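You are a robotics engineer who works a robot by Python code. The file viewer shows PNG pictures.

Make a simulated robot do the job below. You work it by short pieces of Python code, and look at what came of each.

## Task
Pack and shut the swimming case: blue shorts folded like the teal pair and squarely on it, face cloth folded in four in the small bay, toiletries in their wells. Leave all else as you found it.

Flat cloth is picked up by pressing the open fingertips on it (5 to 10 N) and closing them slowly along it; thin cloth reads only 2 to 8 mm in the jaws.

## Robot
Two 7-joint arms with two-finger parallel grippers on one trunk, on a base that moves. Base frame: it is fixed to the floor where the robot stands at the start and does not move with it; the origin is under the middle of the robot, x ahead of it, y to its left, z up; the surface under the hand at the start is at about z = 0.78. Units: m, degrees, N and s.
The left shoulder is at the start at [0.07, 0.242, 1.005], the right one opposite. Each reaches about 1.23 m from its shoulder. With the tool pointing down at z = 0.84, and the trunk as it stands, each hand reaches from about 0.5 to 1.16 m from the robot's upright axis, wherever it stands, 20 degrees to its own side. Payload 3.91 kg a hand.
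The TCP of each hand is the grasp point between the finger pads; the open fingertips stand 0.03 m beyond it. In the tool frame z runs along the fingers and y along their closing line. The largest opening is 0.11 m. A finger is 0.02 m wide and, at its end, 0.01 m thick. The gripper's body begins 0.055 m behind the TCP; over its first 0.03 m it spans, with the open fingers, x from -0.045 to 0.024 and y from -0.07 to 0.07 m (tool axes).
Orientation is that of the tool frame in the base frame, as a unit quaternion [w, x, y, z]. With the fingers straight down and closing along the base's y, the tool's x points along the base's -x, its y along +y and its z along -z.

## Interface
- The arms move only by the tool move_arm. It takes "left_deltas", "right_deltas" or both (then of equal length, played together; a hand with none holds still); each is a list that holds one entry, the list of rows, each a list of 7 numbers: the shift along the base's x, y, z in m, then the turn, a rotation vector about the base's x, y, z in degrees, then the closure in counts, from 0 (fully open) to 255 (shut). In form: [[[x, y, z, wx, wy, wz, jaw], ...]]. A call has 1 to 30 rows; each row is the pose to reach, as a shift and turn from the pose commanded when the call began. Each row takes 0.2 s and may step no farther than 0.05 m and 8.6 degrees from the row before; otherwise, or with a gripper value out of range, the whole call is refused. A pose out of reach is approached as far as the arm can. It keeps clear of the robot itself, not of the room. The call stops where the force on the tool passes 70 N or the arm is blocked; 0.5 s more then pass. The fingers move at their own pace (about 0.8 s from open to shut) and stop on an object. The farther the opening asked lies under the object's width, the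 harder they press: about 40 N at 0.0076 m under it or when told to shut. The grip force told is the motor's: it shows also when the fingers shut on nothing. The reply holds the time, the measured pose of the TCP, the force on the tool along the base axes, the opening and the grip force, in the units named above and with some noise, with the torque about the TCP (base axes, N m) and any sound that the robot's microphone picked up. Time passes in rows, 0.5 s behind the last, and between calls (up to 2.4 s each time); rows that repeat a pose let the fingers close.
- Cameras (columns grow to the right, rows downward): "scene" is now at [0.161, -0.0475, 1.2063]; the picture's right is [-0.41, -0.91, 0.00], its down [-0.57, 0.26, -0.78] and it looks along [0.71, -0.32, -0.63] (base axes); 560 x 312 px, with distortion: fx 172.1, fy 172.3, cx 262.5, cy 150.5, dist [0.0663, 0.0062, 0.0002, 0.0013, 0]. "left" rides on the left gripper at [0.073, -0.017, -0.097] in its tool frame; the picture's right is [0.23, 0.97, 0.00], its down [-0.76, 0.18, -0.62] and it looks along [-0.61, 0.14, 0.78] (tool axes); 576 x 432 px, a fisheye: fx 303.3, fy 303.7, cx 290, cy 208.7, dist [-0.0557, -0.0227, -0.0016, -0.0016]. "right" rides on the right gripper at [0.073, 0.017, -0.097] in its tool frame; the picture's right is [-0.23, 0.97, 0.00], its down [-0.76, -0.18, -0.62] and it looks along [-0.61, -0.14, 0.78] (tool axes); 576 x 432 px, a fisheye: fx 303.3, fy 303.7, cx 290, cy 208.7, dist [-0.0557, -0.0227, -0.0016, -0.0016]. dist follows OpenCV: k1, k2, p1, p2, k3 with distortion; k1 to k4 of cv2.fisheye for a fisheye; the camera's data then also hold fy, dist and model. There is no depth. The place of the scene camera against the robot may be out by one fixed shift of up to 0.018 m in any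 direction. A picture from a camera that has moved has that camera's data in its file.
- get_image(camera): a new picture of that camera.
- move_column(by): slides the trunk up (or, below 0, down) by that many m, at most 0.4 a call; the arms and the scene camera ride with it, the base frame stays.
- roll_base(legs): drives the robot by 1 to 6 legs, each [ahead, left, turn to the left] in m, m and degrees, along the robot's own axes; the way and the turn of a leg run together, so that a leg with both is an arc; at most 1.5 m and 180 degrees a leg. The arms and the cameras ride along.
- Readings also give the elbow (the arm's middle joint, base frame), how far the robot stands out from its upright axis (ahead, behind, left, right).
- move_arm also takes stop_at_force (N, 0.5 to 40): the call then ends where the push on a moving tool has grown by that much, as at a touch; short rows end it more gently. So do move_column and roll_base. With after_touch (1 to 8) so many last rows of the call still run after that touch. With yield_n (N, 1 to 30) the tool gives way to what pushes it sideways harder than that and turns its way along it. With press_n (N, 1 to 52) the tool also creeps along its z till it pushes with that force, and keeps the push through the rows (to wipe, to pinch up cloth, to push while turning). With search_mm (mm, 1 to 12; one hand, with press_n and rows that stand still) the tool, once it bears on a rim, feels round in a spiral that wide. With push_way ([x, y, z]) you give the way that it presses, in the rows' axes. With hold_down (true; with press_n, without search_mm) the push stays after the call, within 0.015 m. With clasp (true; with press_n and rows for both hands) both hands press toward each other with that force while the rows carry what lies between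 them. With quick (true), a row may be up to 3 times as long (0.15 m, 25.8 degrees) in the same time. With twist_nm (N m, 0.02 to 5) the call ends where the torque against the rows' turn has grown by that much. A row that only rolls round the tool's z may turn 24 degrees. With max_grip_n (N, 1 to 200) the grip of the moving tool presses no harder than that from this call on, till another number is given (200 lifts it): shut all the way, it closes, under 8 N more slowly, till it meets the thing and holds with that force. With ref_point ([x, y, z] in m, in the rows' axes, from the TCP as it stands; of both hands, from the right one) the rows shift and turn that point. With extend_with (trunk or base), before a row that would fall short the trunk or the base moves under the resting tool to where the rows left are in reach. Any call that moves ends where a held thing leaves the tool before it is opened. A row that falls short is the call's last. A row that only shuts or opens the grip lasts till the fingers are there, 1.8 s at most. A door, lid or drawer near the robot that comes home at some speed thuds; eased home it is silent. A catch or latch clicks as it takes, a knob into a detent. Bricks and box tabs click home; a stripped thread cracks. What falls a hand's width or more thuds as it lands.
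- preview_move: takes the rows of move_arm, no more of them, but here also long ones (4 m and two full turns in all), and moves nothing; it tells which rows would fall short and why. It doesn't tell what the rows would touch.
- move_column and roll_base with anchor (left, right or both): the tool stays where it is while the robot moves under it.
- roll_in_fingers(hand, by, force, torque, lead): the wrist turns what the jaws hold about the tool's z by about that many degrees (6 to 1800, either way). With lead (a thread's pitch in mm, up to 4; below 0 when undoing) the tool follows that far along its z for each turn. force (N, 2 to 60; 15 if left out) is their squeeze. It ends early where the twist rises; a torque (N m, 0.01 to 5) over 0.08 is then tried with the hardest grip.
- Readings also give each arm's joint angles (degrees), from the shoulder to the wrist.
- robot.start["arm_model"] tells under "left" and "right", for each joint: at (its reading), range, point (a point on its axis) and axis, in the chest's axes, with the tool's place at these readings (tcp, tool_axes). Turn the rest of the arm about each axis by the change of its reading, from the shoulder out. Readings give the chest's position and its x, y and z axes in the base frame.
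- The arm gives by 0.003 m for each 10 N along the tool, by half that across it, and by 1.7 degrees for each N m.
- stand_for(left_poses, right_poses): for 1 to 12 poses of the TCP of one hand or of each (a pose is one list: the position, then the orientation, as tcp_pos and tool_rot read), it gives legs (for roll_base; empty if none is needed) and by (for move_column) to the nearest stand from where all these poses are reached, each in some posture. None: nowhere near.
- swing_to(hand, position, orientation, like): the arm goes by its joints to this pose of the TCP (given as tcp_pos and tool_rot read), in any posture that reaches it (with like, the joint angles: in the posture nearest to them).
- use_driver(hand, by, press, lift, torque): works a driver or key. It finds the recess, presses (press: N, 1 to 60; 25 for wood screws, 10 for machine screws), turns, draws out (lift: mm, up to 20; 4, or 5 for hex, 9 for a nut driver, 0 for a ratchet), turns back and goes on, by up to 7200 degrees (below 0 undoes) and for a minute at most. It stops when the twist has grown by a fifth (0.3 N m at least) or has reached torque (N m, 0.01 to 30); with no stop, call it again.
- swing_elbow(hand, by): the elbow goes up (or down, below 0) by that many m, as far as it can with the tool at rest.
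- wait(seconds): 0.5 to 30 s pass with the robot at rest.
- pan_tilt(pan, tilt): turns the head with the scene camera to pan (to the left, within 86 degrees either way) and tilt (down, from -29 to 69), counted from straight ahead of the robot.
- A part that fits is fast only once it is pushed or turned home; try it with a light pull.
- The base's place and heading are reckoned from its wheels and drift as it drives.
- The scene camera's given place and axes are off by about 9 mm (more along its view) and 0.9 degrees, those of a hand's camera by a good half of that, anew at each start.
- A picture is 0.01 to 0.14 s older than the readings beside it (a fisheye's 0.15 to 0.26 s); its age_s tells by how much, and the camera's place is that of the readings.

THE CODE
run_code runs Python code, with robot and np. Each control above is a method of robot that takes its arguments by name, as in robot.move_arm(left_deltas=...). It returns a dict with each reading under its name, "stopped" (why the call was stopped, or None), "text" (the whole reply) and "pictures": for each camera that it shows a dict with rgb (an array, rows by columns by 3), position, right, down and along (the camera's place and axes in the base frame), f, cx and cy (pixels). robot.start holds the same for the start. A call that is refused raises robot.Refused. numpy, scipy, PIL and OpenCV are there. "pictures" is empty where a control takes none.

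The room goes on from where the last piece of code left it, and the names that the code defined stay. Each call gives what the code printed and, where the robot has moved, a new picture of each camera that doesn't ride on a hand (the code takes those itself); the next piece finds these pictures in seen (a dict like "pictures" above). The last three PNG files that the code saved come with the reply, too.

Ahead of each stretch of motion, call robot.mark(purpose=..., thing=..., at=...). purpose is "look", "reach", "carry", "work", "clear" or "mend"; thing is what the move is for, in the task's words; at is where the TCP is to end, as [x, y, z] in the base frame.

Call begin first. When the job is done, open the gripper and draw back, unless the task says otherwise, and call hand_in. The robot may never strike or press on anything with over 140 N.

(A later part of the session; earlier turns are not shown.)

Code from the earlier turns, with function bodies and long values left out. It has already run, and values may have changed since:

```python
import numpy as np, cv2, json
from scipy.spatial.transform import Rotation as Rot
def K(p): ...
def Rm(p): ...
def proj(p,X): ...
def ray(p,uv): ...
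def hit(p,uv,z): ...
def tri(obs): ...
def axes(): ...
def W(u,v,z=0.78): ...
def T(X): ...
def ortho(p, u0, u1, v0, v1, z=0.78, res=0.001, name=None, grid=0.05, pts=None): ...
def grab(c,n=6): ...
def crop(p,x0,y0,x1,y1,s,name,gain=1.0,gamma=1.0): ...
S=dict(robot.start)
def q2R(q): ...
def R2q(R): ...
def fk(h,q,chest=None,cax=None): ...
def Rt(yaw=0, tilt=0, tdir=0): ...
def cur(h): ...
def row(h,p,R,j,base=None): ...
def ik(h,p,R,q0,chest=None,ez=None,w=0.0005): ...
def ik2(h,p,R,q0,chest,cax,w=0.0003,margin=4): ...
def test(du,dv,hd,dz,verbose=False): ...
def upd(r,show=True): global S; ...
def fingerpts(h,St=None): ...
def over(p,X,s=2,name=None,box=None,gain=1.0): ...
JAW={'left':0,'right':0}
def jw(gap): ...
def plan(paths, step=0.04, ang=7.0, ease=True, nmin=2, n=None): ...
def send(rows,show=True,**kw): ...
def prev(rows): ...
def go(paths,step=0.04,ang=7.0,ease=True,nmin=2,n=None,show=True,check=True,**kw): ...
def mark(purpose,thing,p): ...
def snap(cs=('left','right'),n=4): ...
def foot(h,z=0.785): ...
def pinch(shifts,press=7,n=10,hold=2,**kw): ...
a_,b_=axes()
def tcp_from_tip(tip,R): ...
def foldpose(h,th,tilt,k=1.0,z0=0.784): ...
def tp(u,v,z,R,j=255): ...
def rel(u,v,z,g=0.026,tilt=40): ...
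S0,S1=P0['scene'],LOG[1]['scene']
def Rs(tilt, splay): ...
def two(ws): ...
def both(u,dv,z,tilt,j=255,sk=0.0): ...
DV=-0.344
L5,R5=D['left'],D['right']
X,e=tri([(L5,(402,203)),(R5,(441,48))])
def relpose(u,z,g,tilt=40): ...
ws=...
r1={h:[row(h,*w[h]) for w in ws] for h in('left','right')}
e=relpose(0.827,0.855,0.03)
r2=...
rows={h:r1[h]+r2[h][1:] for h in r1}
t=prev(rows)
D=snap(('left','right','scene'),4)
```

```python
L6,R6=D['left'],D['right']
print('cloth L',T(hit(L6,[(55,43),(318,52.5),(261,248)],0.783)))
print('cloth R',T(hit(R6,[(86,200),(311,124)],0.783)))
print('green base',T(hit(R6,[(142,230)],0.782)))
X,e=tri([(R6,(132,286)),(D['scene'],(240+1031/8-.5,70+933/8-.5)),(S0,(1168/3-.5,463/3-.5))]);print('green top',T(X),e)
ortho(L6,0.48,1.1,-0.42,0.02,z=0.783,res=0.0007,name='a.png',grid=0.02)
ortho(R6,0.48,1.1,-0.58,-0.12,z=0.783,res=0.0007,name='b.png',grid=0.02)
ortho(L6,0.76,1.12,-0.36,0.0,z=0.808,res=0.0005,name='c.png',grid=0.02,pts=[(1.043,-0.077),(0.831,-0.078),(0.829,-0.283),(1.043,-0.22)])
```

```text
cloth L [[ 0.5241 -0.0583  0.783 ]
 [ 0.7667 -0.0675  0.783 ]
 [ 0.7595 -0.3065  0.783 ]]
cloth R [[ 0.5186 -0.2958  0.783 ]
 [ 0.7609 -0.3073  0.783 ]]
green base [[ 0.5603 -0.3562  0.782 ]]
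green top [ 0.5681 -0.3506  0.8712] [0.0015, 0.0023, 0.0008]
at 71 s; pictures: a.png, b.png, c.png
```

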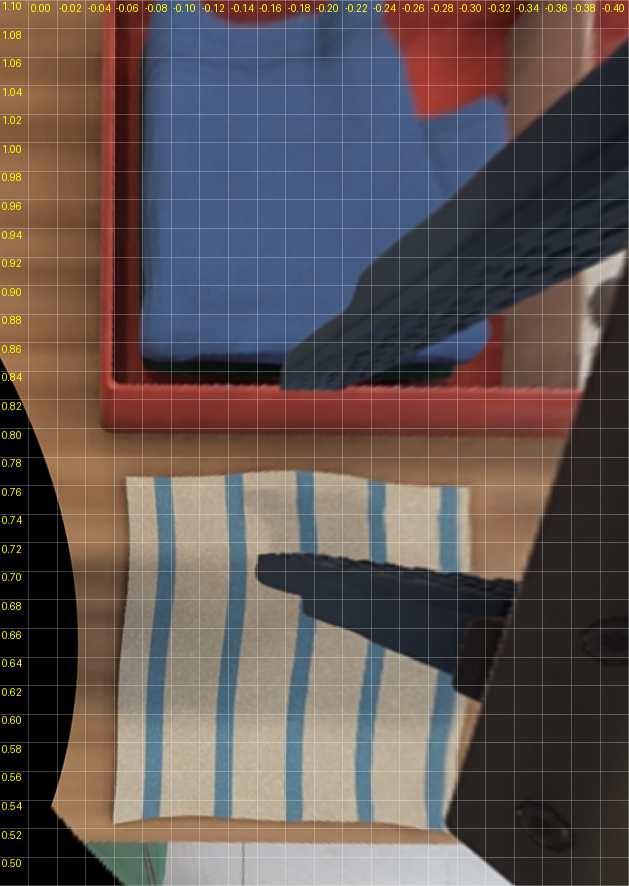

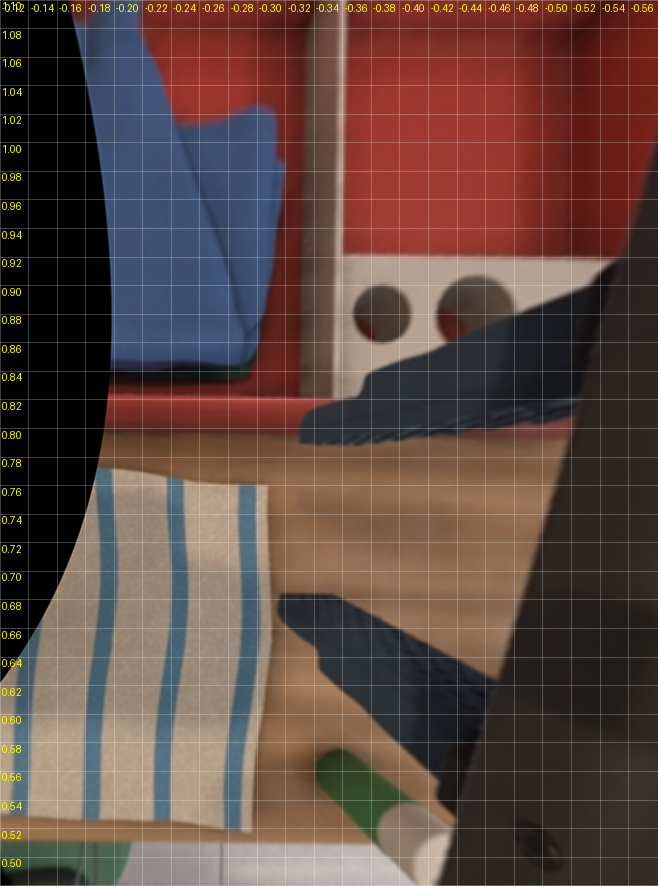

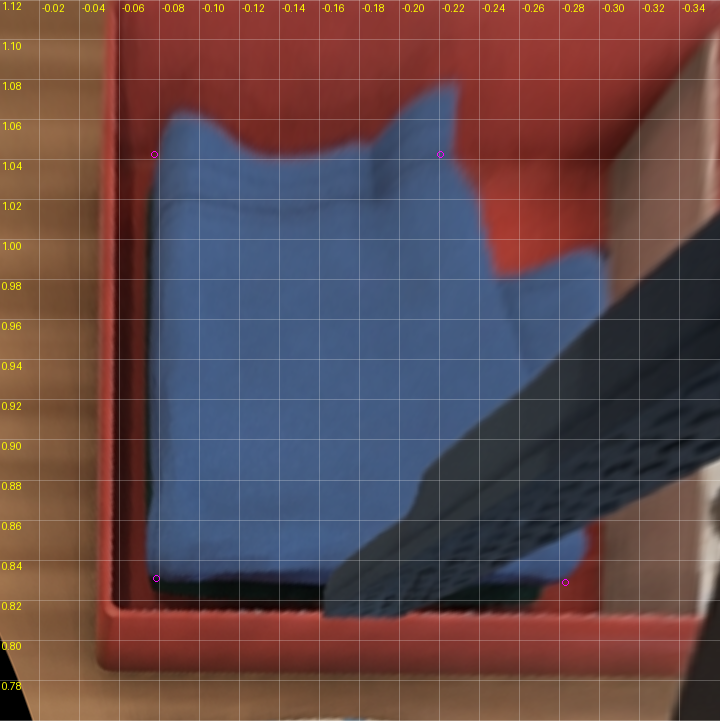

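```python
def Rc(tilt): return Rot.from_rotvec(np.cross([0,0,-1.],a_)*np.radians(tilt))*Rt(-92)
CL={'left':(0.647,-0.098),'right':(0.6415,-0.272)}
def cl(du,dv,z,tilt,j=255): return {h:tp(CL[h][0]+du,CL[h][1]+dv,z,Rc(tilt),j) for h in CL}
ws=two([cl(0,0,0.79,0),cl(-0.02,0,0.86,0),cl(-0.125,0.015,0.90,-25),cl(-0.06,0.02,0.86,-30),cl(0,0.02,0.797,-36)])
print(prev({h:[row(h,*w) for w in ws[h]] for h in ws}))
mark('reach','face cloth',W(0.6415,-0.272,0.812))
G3=0.05
go(two([cl(0.012,0,0.845,3,jw(G3)),cl(0,0,0.795,0,jw(G3))]))
rows={h:[row(h,*w)]*5 for h,w in cl(0,0,0.786,0,JAW['left']).items()}
for h in rows:
    j0=JAW[h]; b=rows[h][-1][:6]; n=11
    rows[h]=rows[h]+[b+[int(round(j0+(255-j0)*k/n))] for k in range(1,n+1)]+[b+[255]]
r=send(rows,press_n=7)
D=snap(('left','right','scene'),2)
over(D['left'],None,2,'a.png',gain=1.1); over(D['right'],None,2,'b.png',gain=1.1); over(D['scene'],None,8,'c.png',(240,70,400,215),1.3)
```

```text
every row is in reach
t=72.2 stopped=None
left T=[ 0.6458 -0.097   0.8244] F=[0.4, 0.1, 0.2] w=0.0493 g=0.2 elbow=[0.63 0.39 1.15] q=[81.1, 10.4, -106.7, 108.7, 74.6, -75.9, 1.9]
right T=[ 0.6432 -0.2708  0.8239] F=[0.1, 0.6, 0.1] w=0.0501 g=0.1 elbow=[ 0.45 -0.7   1.21] q=[83.6, 71.1, -113.0, 130.1, -111.9, 69.5, -16.5]
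left joints allow a turn about the tool's z of: [170.0, -190.0]
right joints allow a turn about the tool's z of: [190.0, -160.0]
t=80.7 stopped=None
left T=[ 0.6474 -0.0991  0.8145] F=[-0.4, 0.2, 6.9] w=0.007 g=17.5 elbow=[0.63 0.38 1.14] q=[80.3, 10.1, -107.0, 107.6, 74.3, -75.5, 0.9]
right T=[ 0.6406 -0.2719  0.8142] F=[0.8, 0.5, 6.7] w=0.0045 g=39.5 elbow=[ 0.45 -0.69  1.2 ] q=[82.2, 70.8, -112.9, 129.4, -112.7, 68.8, -16.4]
left joints allow a turn about the tool's z of: [170.0, -190.0]
right joints allow a turn about the tool's z of: [190.0, -160.0]
at 81 s; pictures: scene, a.png, b.png, c.png
```

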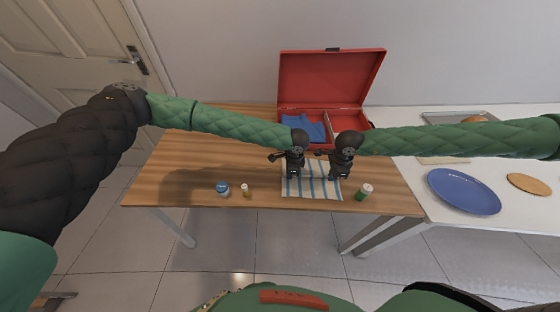

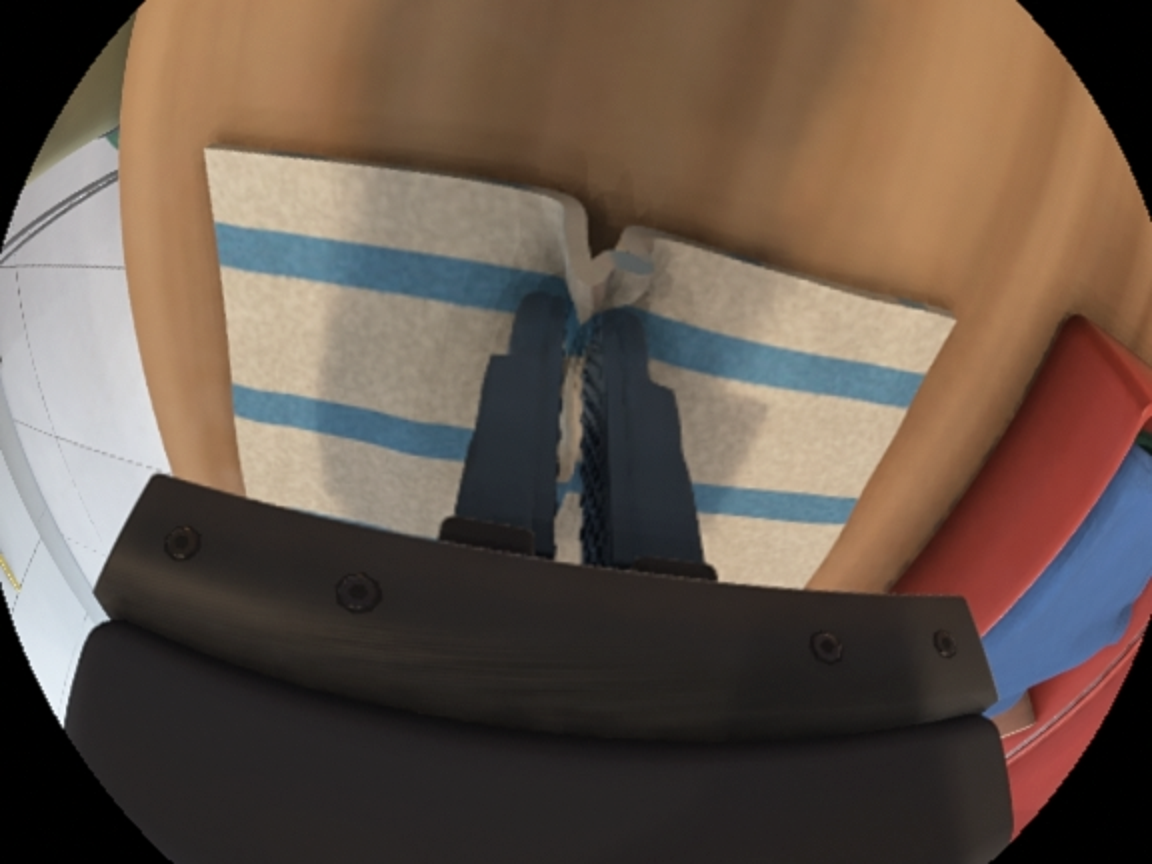

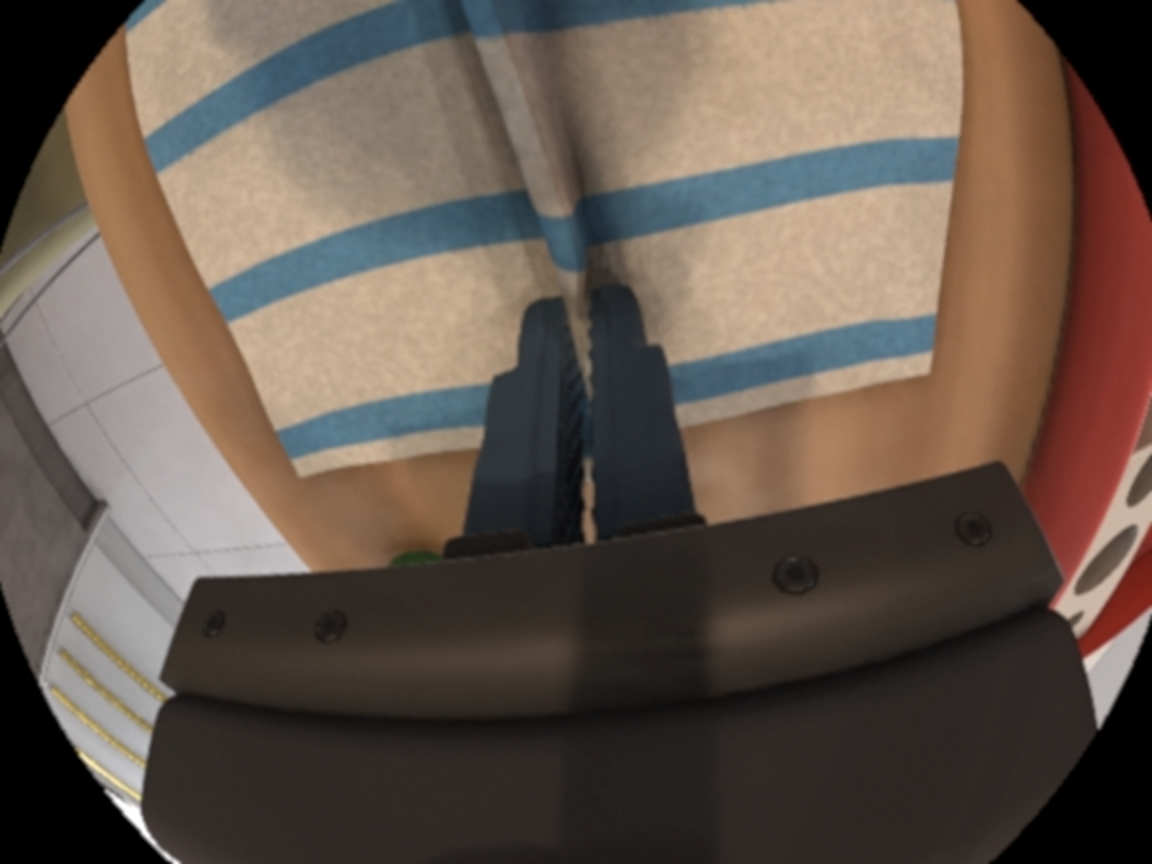

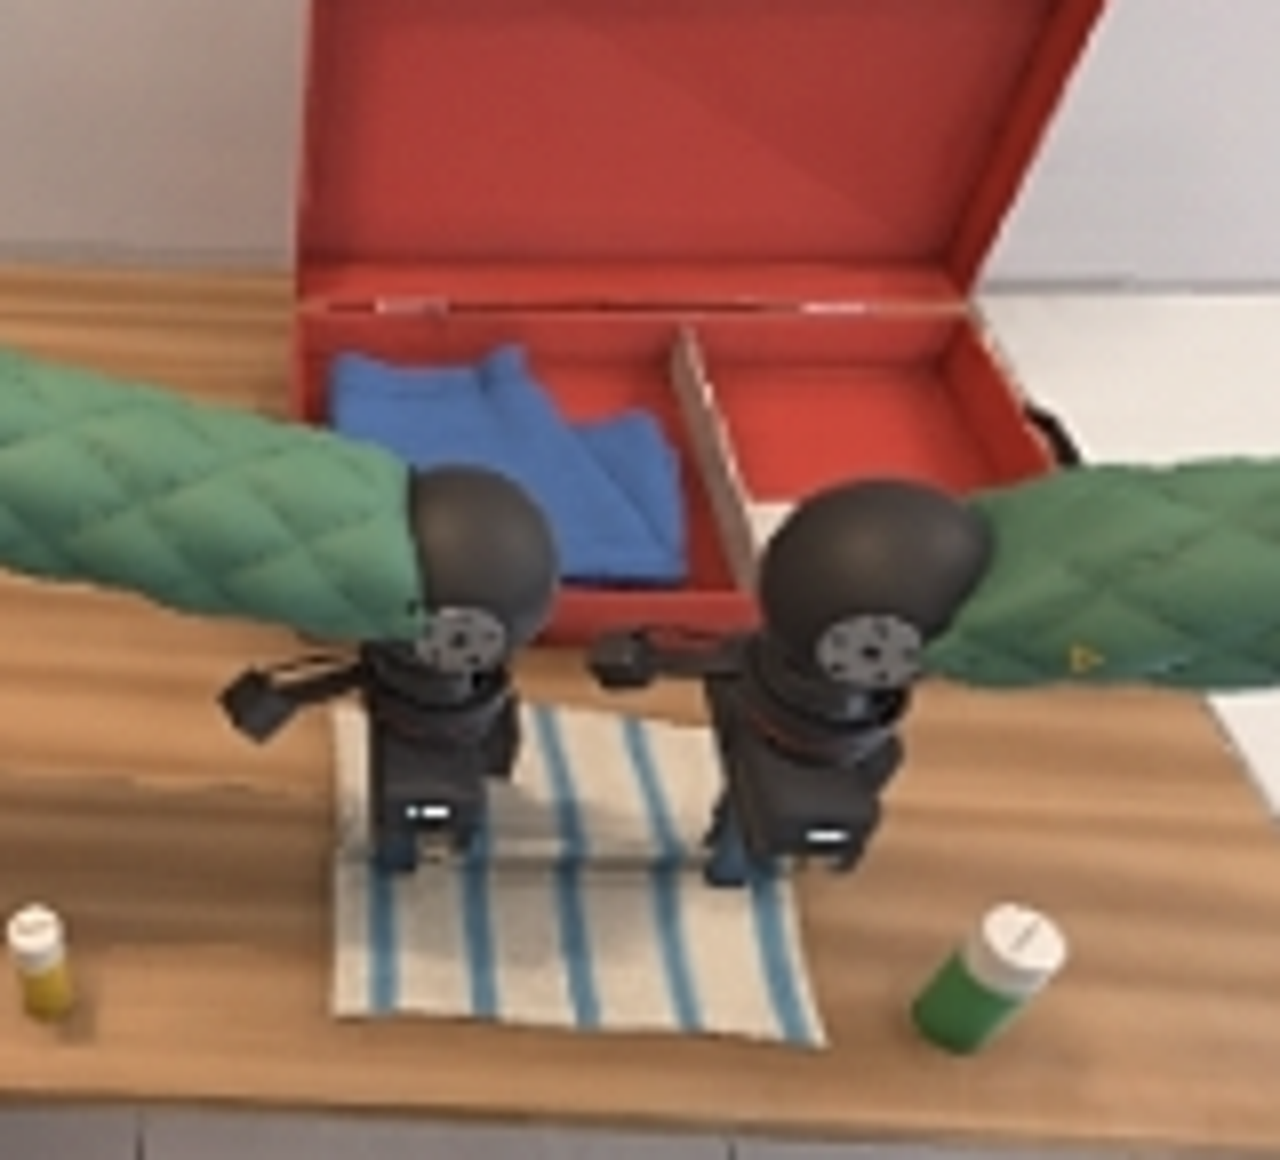

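```python
mark('work','face cloth',W(0.655,-0.25,0.822))
go(two([cl(-0.003,0.003,0.835,0),cl(-0.03,0.012,0.895,-8),cl(-0.085,0.02,0.905,-20),cl(-0.115,0.02,0.89,-26)]),step=0.025)
D=snap(('left','right','scene'),1)
over(D['left'],None,2,'a.png',gain=1.1); over(D['right'],None,2,'b.png',gain=1.1); over(D['scene'],None,8,'c.png',(240,100,400,245),1.3)
```

```text
t=83.9 stopped=None
left T=[ 0.5459 -0.0776  0.9123] F=[0.1, -0.7, 0.2] w=0.0062 g=15.7 elbow=[0.62 0.42 1.15] q=[80.1, 14.4, -98.4, 114.8, 102.4, -83.1, -1.0]
right T=[ 0.5407 -0.2519  0.9123] F=[0.3, 0.3, 0.1] w=0.0044 g=39.6 elbow=[ 0.45 -0.7   1.23] q=[88.5, 72.2, -110.4, 135.8, -81.6, 83.5, -18.7]
left joints allow a turn about the tool's z of: [170.0, -210.0]
right joints allow a turn about the tool's z of: [190.0, -150.0]
at 84 s; pictures: scene, a.png, b.png, c.png
```

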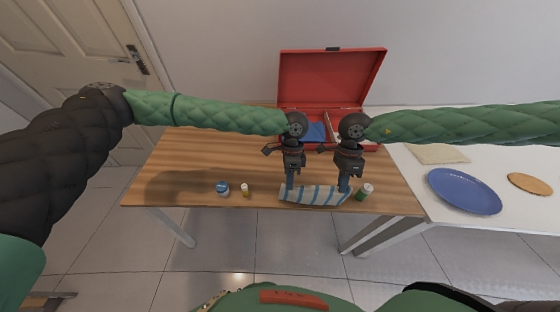

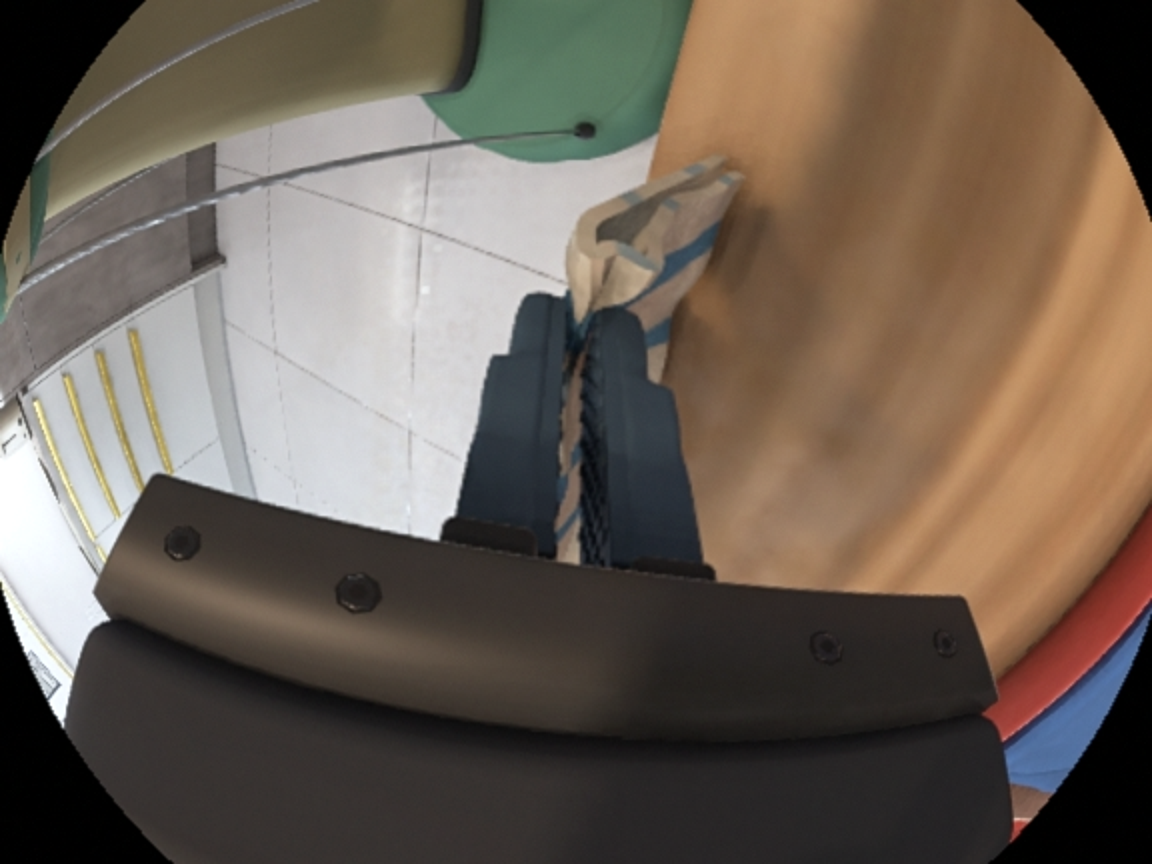

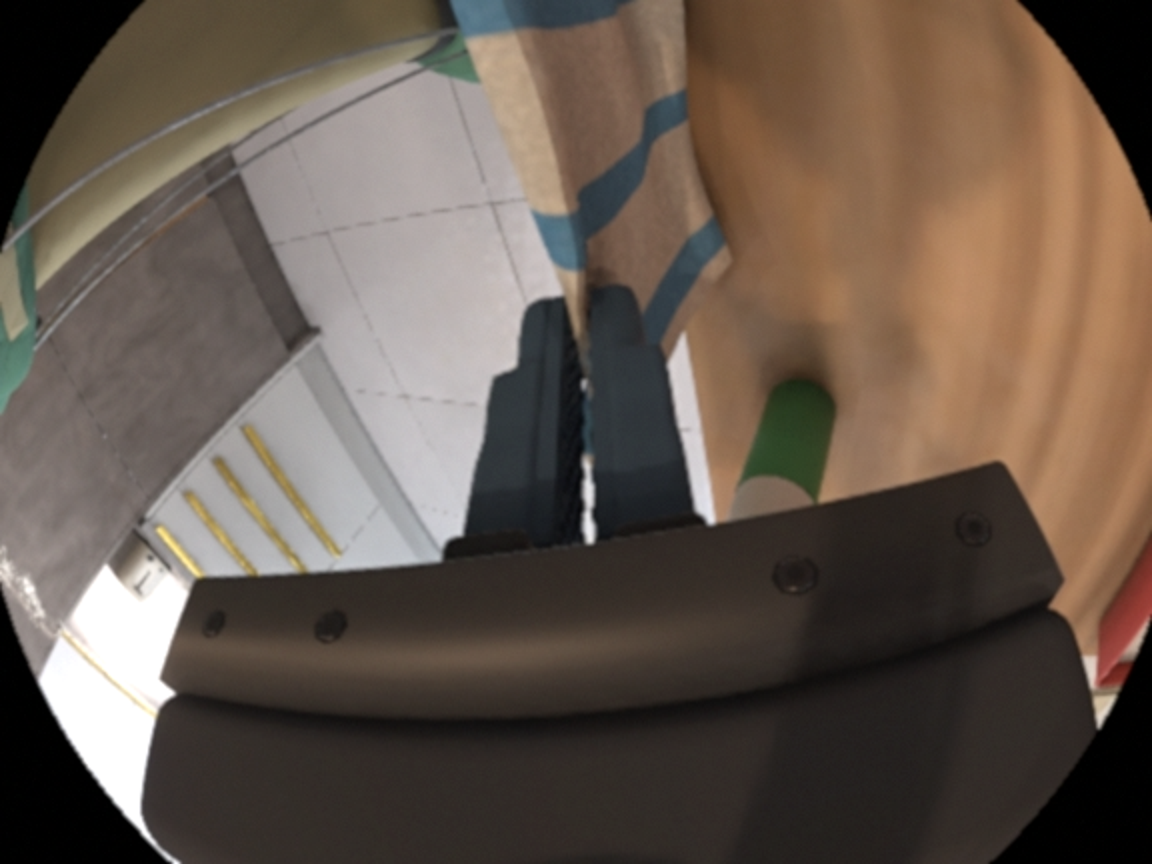

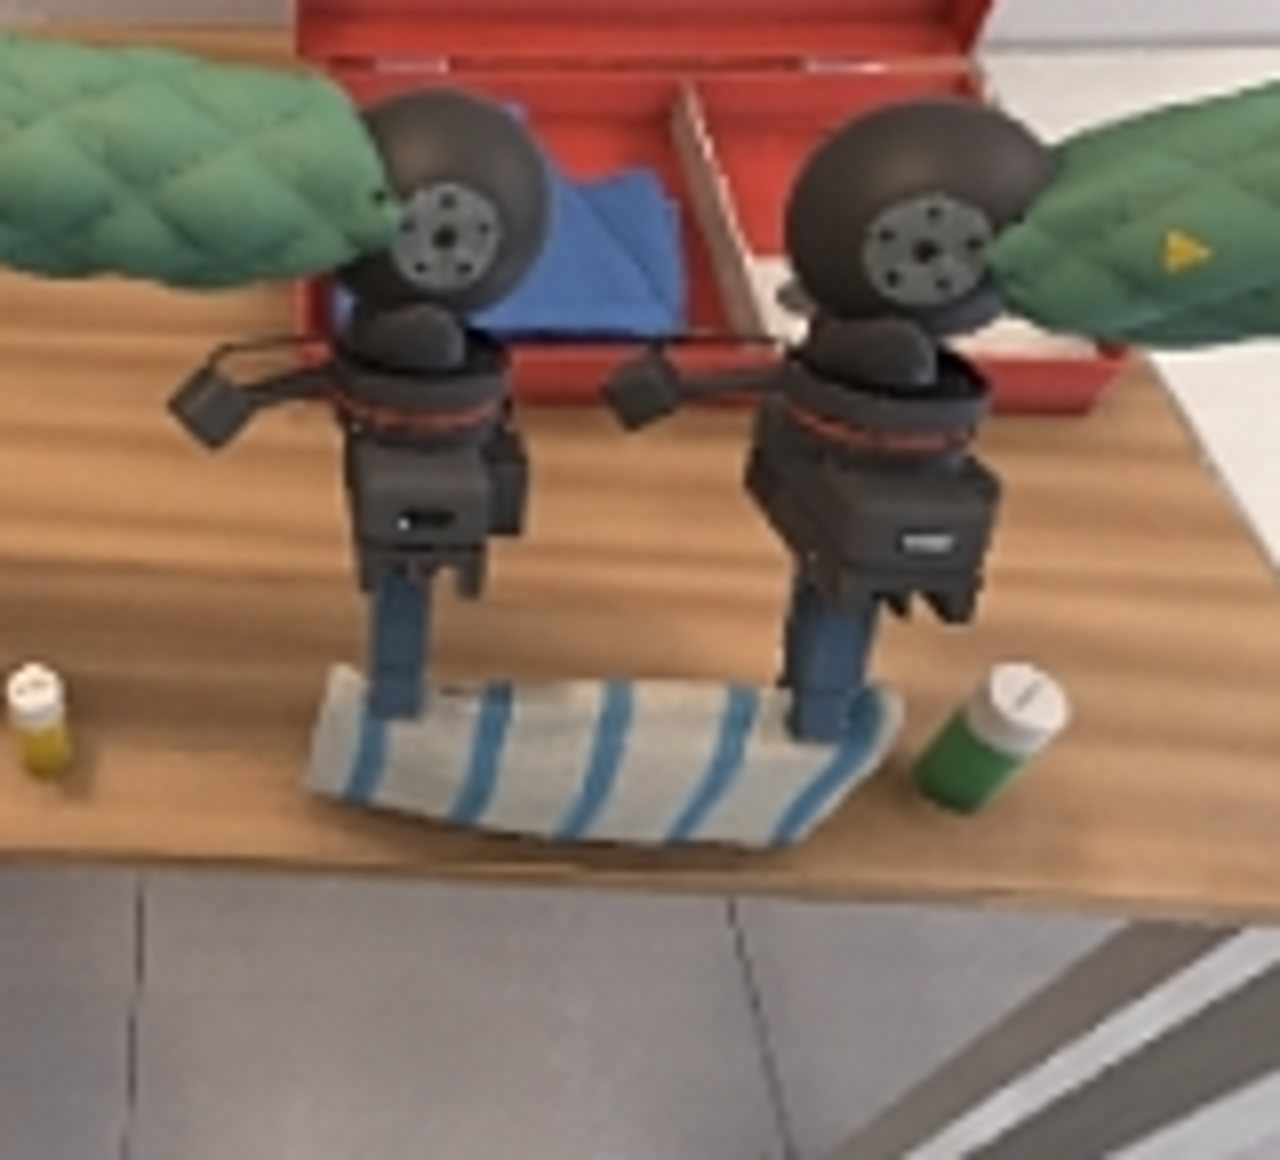

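```python
go(two([cl(-0.085,0.02,0.877,-28),cl(-0.04,0.02,0.858,-31),cl(-0.005,0.02,0.826,-34),cl(0.006,0.02,0.797,-35)]),step=0.022)
D=snap(('left','right','scene'),2)
over(D['left'],None,2,'a.png',gain=1.1); over(D['right'],None,2,'b.png',gain=1.1); over(D['scene'],None,8,'c.png',(240,100,400,245),1.3)
```

```text
t=87.0 stopped=None
left T=[ 0.6714 -0.0778  0.8226] F=[0.1, -0.5, 0.2] w=0.0062 g=15.5 elbow=[0.61 0.39 1.1 ] q=[74.6, 10.7, -99.5, 91.6, 107.6, -88.4, -20.1]
right T=[ 0.6652 -0.2519  0.8211] F=[0.7, 1.7, 0.0] w=0.0044 g=40.4 elbow=[ 0.53 -0.64  1.2 ] q=[82.2, 60.9, -110.5, 112.7, -74.5, 84.5, -32.3]
left joints allow a turn about the tool's z of: [150.0, -220.0]
right joints allow a turn about the tool's z of: [210.0, -140.0]
at 88 s; pictures: scene, a.png, b.png, c.png
```

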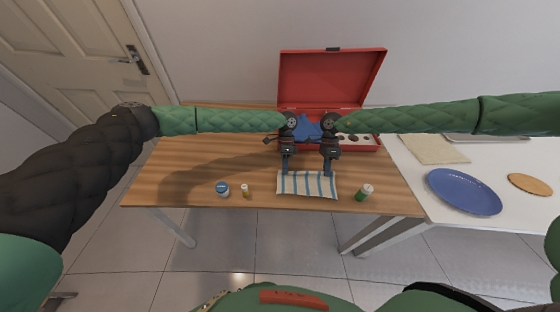

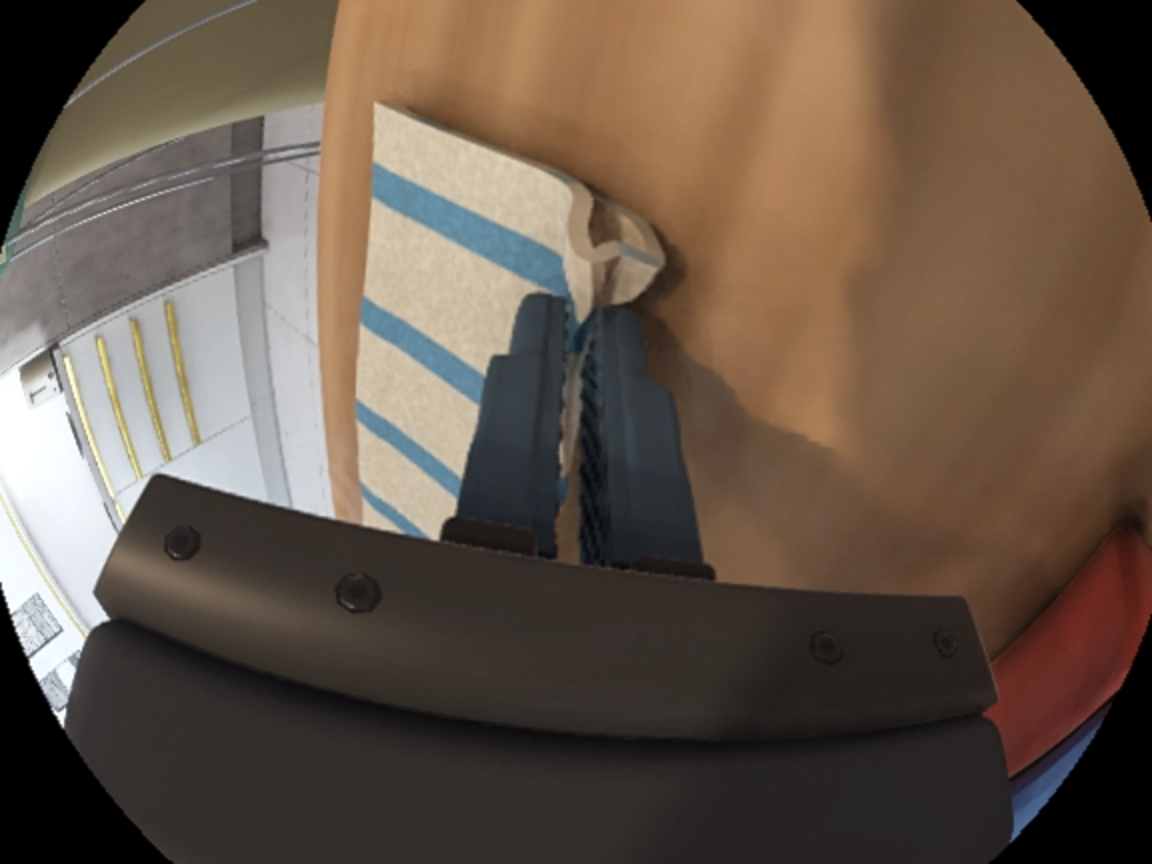

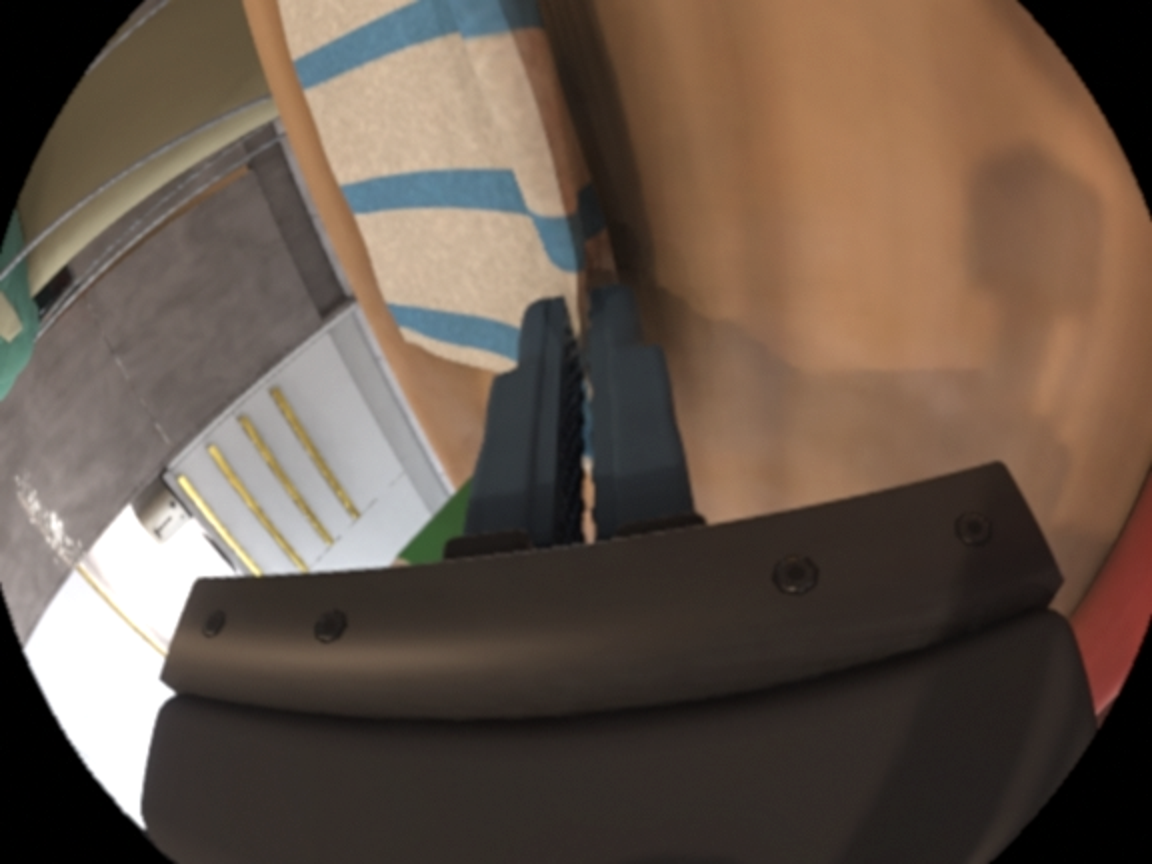

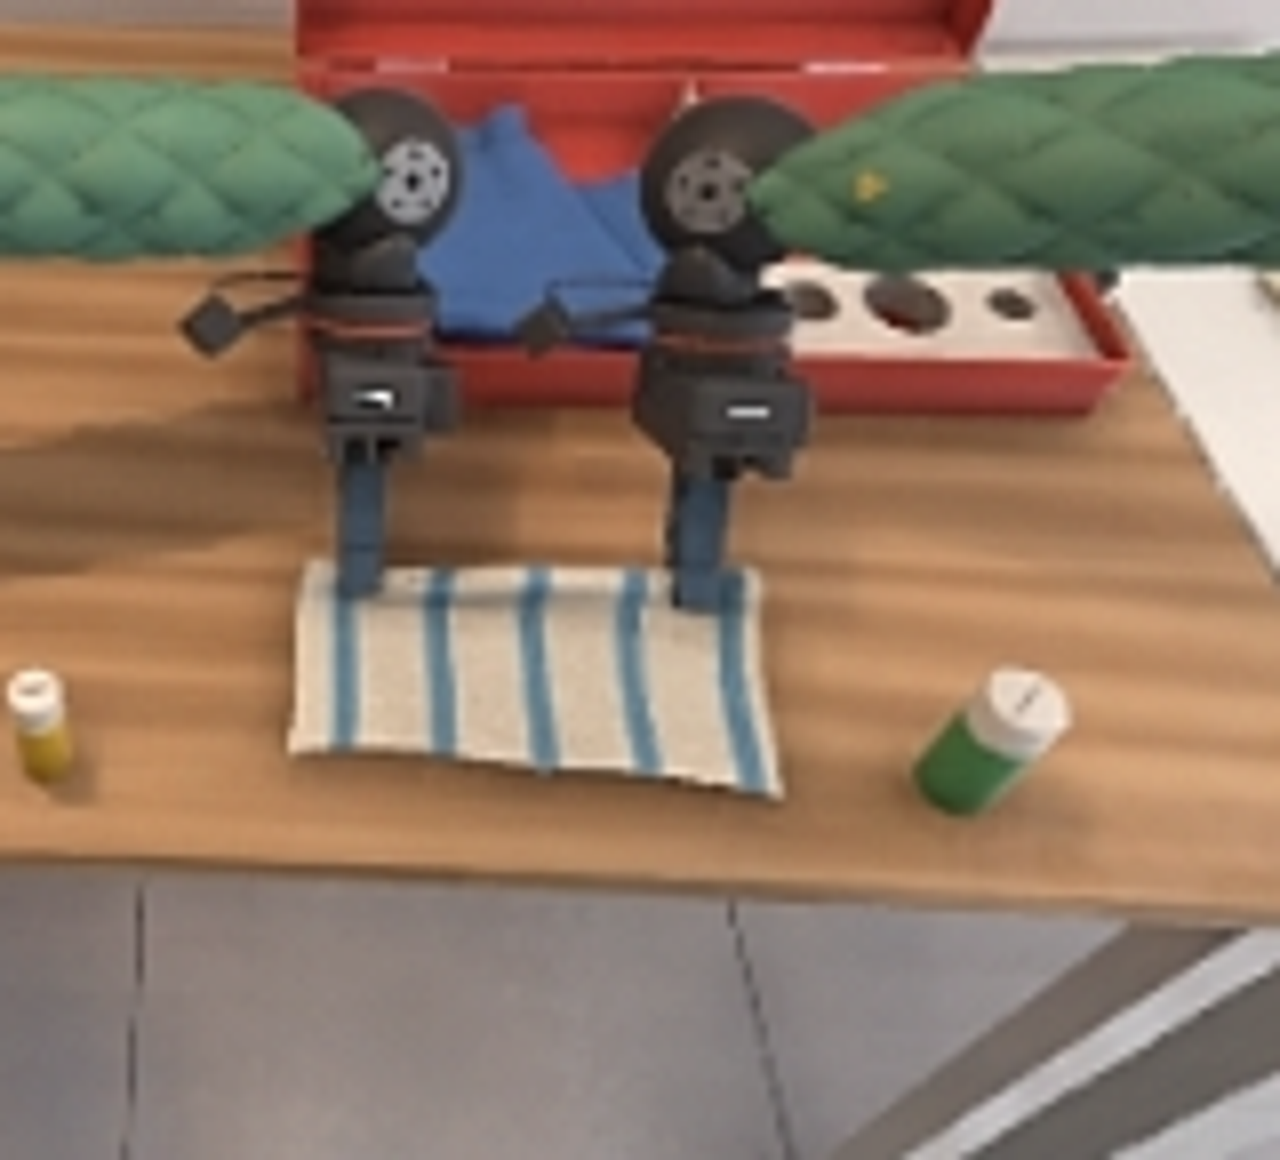

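```python
mark('clear','face cloth',W(0.62,-0.17,0.9))
def clrel(du,z,g,tilt=35):
    o=max(0,(g-0.005)/2); return cl(du-o*np.cos(np.radians(tilt)),0.02,z+o*np.sin(np.radians(tilt)),-tilt,jw(g))
ws=[clrel(0.006,0.797,0.014),clrel(0.006,0.797,0.026),clrel(0.006,0.797,0.026),clrel(0.014,0.808,0.026),clrel(0.024,0.826,0.026)]
r1={h:[row(h,*w[h]) for w in ws] for h in('left','right')}
def plan_from(last,paths,**kw):
    # plan on from the poses in last, as rows counted from the present pose
    global S
    S_=S; J_=dict(JAW); S=dict(S)
    for h,(p,R,j) in last.items(): S[h+'_tcp_pos']=p; S[h+'_tool_rot']=R2q(R); JAW[h]=j
    rows=plan(paths,**kw); out={}
    ab={h:[(last[h][0]+np.array(r[:3]),Rot.from_rotvec(np.radians(r[3:6]))*last[h][1],r[6]) for r in rows[h]] for h in rows}
    S=S_; JAW.update(J_)
    return {h:[row(h,p,R,int(j)) for p,R,j in ab[h]] for h in ab}
r2=plan_from(ws[-1],{'left':[tp(0.665,-0.05,0.88,Rt(-85,22,180),jw(0.03)),tp(0.68,0.17,0.93,Rt(-65,8,180),jw(0.06)),tp(0.69,0.40,0.93,Rt(-50),jw(0.09))],
                     'right':[tp(0.66,-0.245,0.87,Rt(-84,22,180),jw(0.03)),tp(0.635,-0.20,0.875,Rt(-45,8,180),jw(0.045)),tp(0.612,-0.168,0.86,Rt(-8),jw(0.056))]},step=0.042,ang=7.5)
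rows={h:r1[h]+r2[h] for h in r1}
t=prev(rows);print(len(rows['left']),t); assert 'every row is in reach' in t
send(rows)
D=snap(('left','right','scene'),4)
ortho(D['right'],0.5,0.74,-0.32,0.0,z=0.786,res=0.0003,name='a.png',grid=0.02,pts=foot('right')); over(D['right'],None,2,'b.png',gain=1.1); over(D['scene'],None,8,'c.png',(240,80,400,225),1.3)
```

```text
21 every row is in reach
t=93.2 stopped=None
left T=[0.6893 0.4    0.9586] F=[0.5, -0.4, -0.4] w=0.0901 g=0.0 elbow=[0.33 0.75 1.24] q=[91.5, 62.1, -101.8, 118.9, 85.4, -80.1, -1.0]
right T=[ 0.6125 -0.1689  0.8901] F=[1.0, -0.1, -0.3] w=0.0563 g=0.0 elbow=[ 0.52 -0.65  1.21] q=[87.7, 62.0, -109.7, 136.6, -107.2, 76.0, -86.7]
left joints allow a turn about the tool's z of: [170.0, -170.0]
right joints allow a turn about the tool's z of: [260.0, -90.0]
at 93 s; pictures: scene, a.png, b.png, c.png
```

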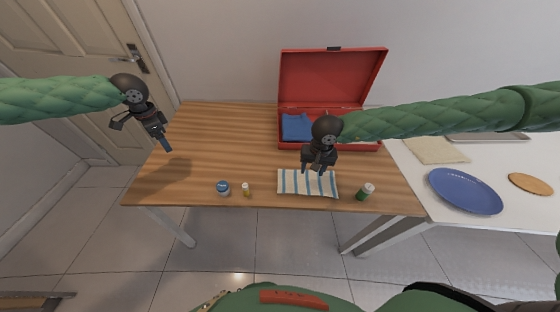

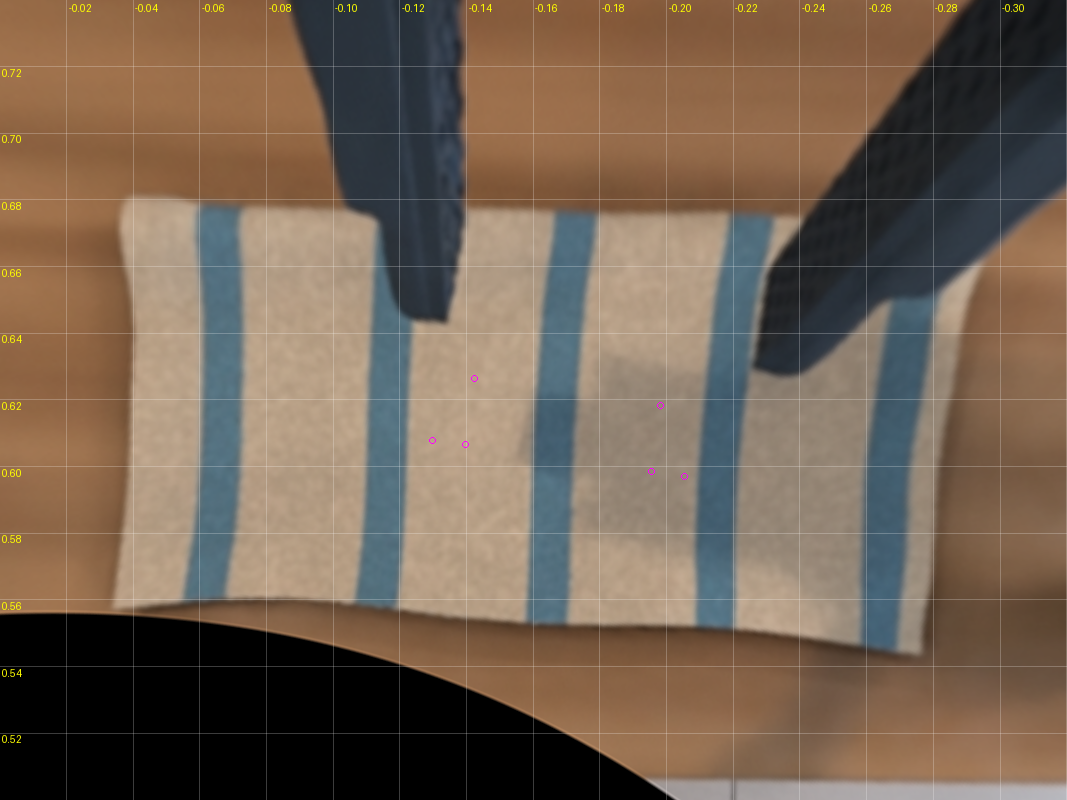

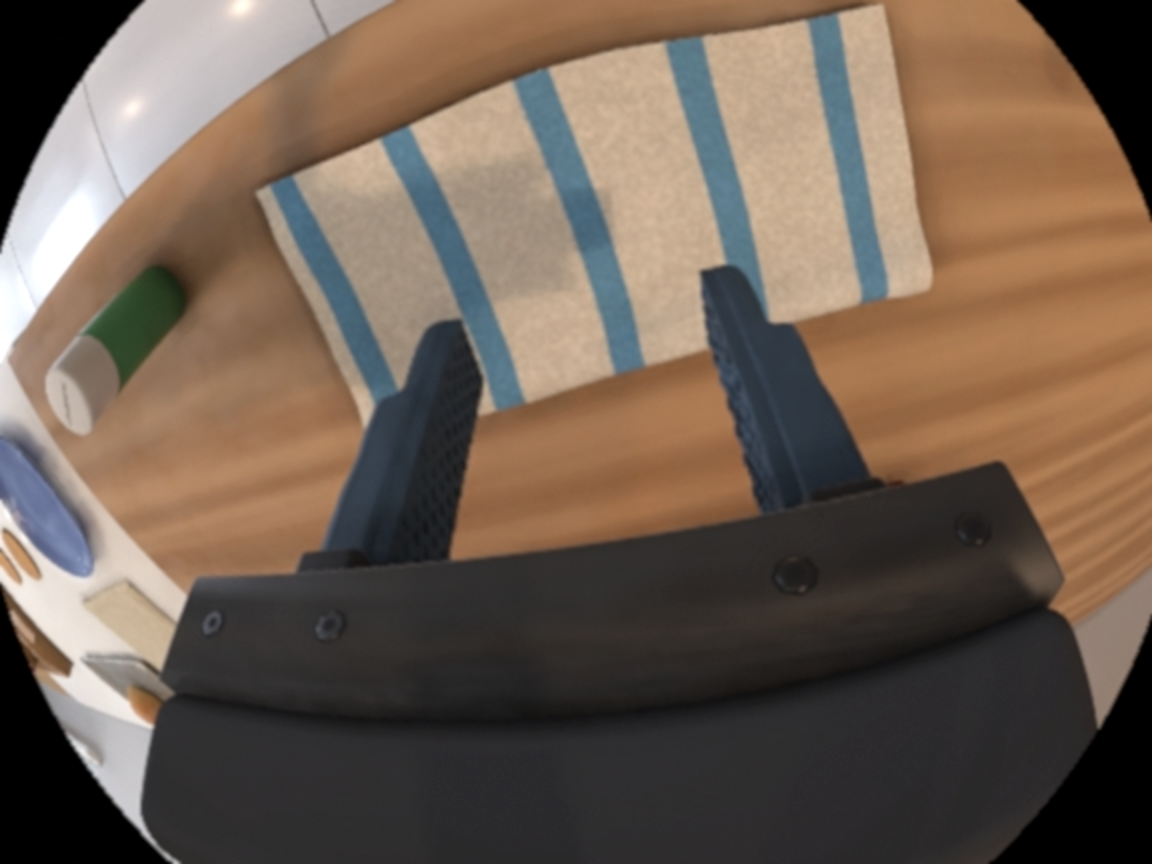

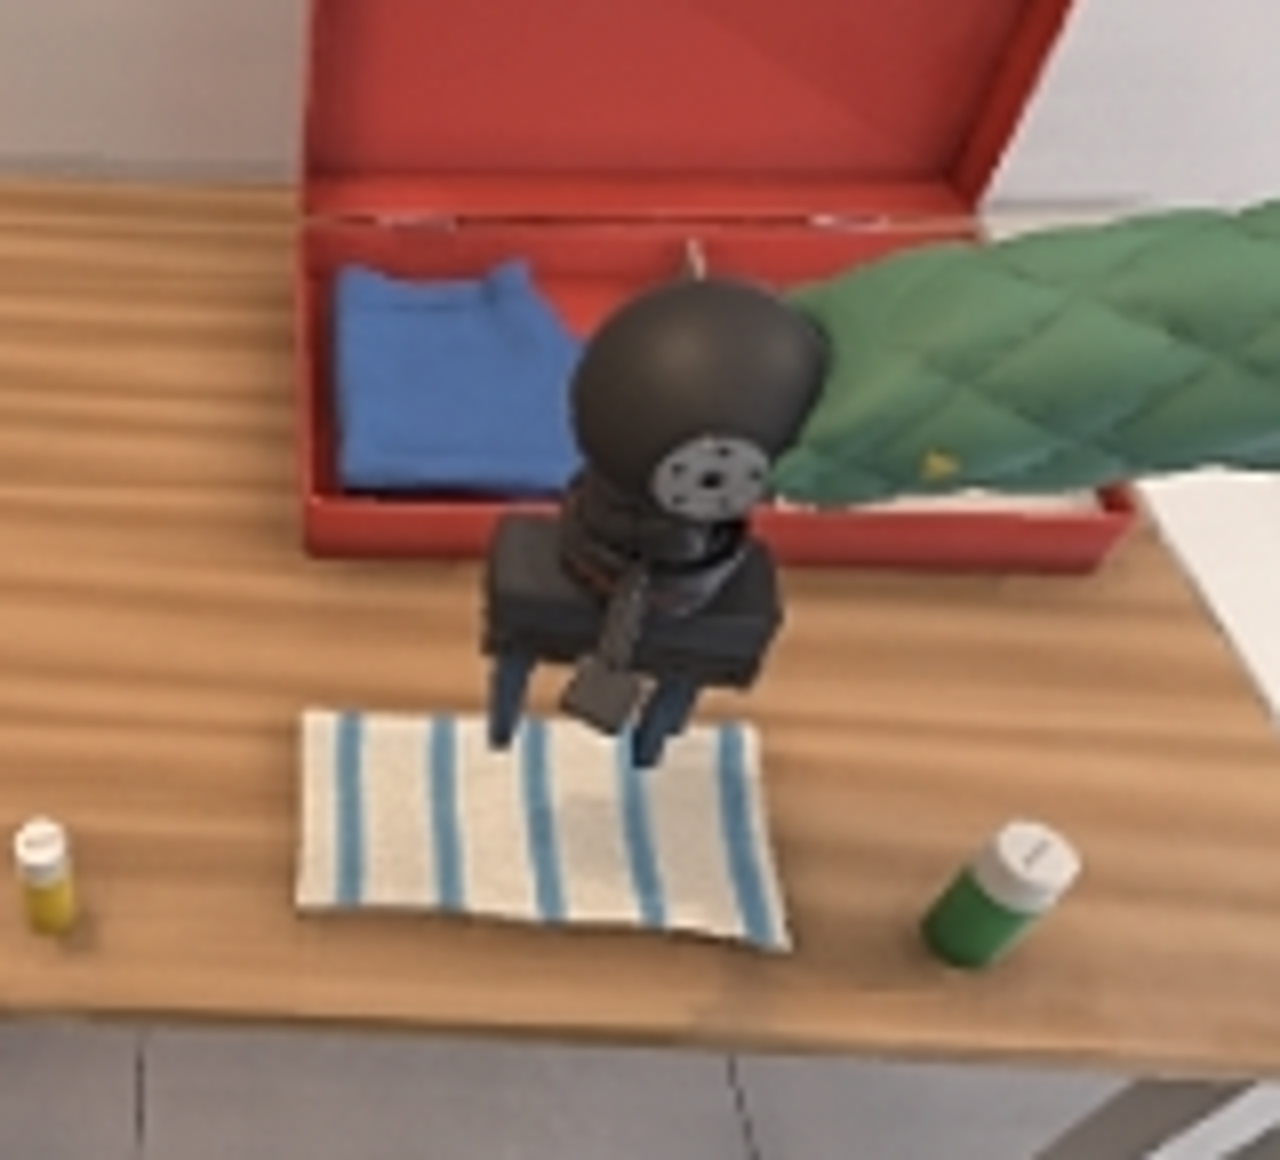

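```python
mark('reach','face cloth',W(0.614,-0.1615,0.815))
G4=0.06
go({'right':[tp(0.614,-0.1615,0.797,Rt(-4),jw(G4))]})
rows={'right':[row('right',*tp(0.614,-0.1615,0.789,Rt(-4),JAW['right']))]*5}
for h in rows:
    j0=JAW[h]; b=rows[h][-1][:6]; n=12
    rows[h]=rows[h]+[b+[int(round(j0+(255-j0)*k/n))] for k in range(1,n+1)]+[b+[255]]
r=send(rows,press_n=8)
D=snap(('right','scene'),2)
over(D['right'],None,2,'b.png',gain=1.1); over(D['scene'],None,8,'c.png',(240,80,400,225),1.3)
```

```text
t=94.3 stopped=None
left T=[0.6889 0.3999 0.959 ] F=[0.2, -0.3, -0.1] w=0.0901 g=0.1 elbow=[0.33 0.75 1.24] q=[91.3, 62.0, -101.9, 118.9, 85.1, -79.8, -0.9]
right T=[ 0.612  -0.1624  0.8284] F=[0.7, 0.3, 0.8] w=0.0602 g=0.1 elbow=[ 0.54 -0.63  1.19] q=[82.9, 59.3, -113.0, 133.1, -114.1, 71.5, -89.5]
right joints allow a turn about the tool's z of: [270.0, -90.0]
t=98.3 stopped=None
left T=[0.6893 0.3999 0.9587] F=[-0.9, 1.1, -0.4] w=0.0901 g=0.1 elbow=[0.33 0.75 1.24] q=[91.3, 62.0, -101.9, 118.8, 85.1, -79.8, -1.0]
right T=[ 0.6149 -0.1614  0.8175] F=[-0.9, 0.4, 6.1] w=0.0082 g=38.4 elbow=[ 0.55 -0.63  1.19] q=[81.8, 58.7, -113.0, 132.1, -114.7, 71.1, -89.8]
right joints allow a turn about the tool's z of: [270.0, -90.0]
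at 98 s; pictures: scene, b.png, c.png
```

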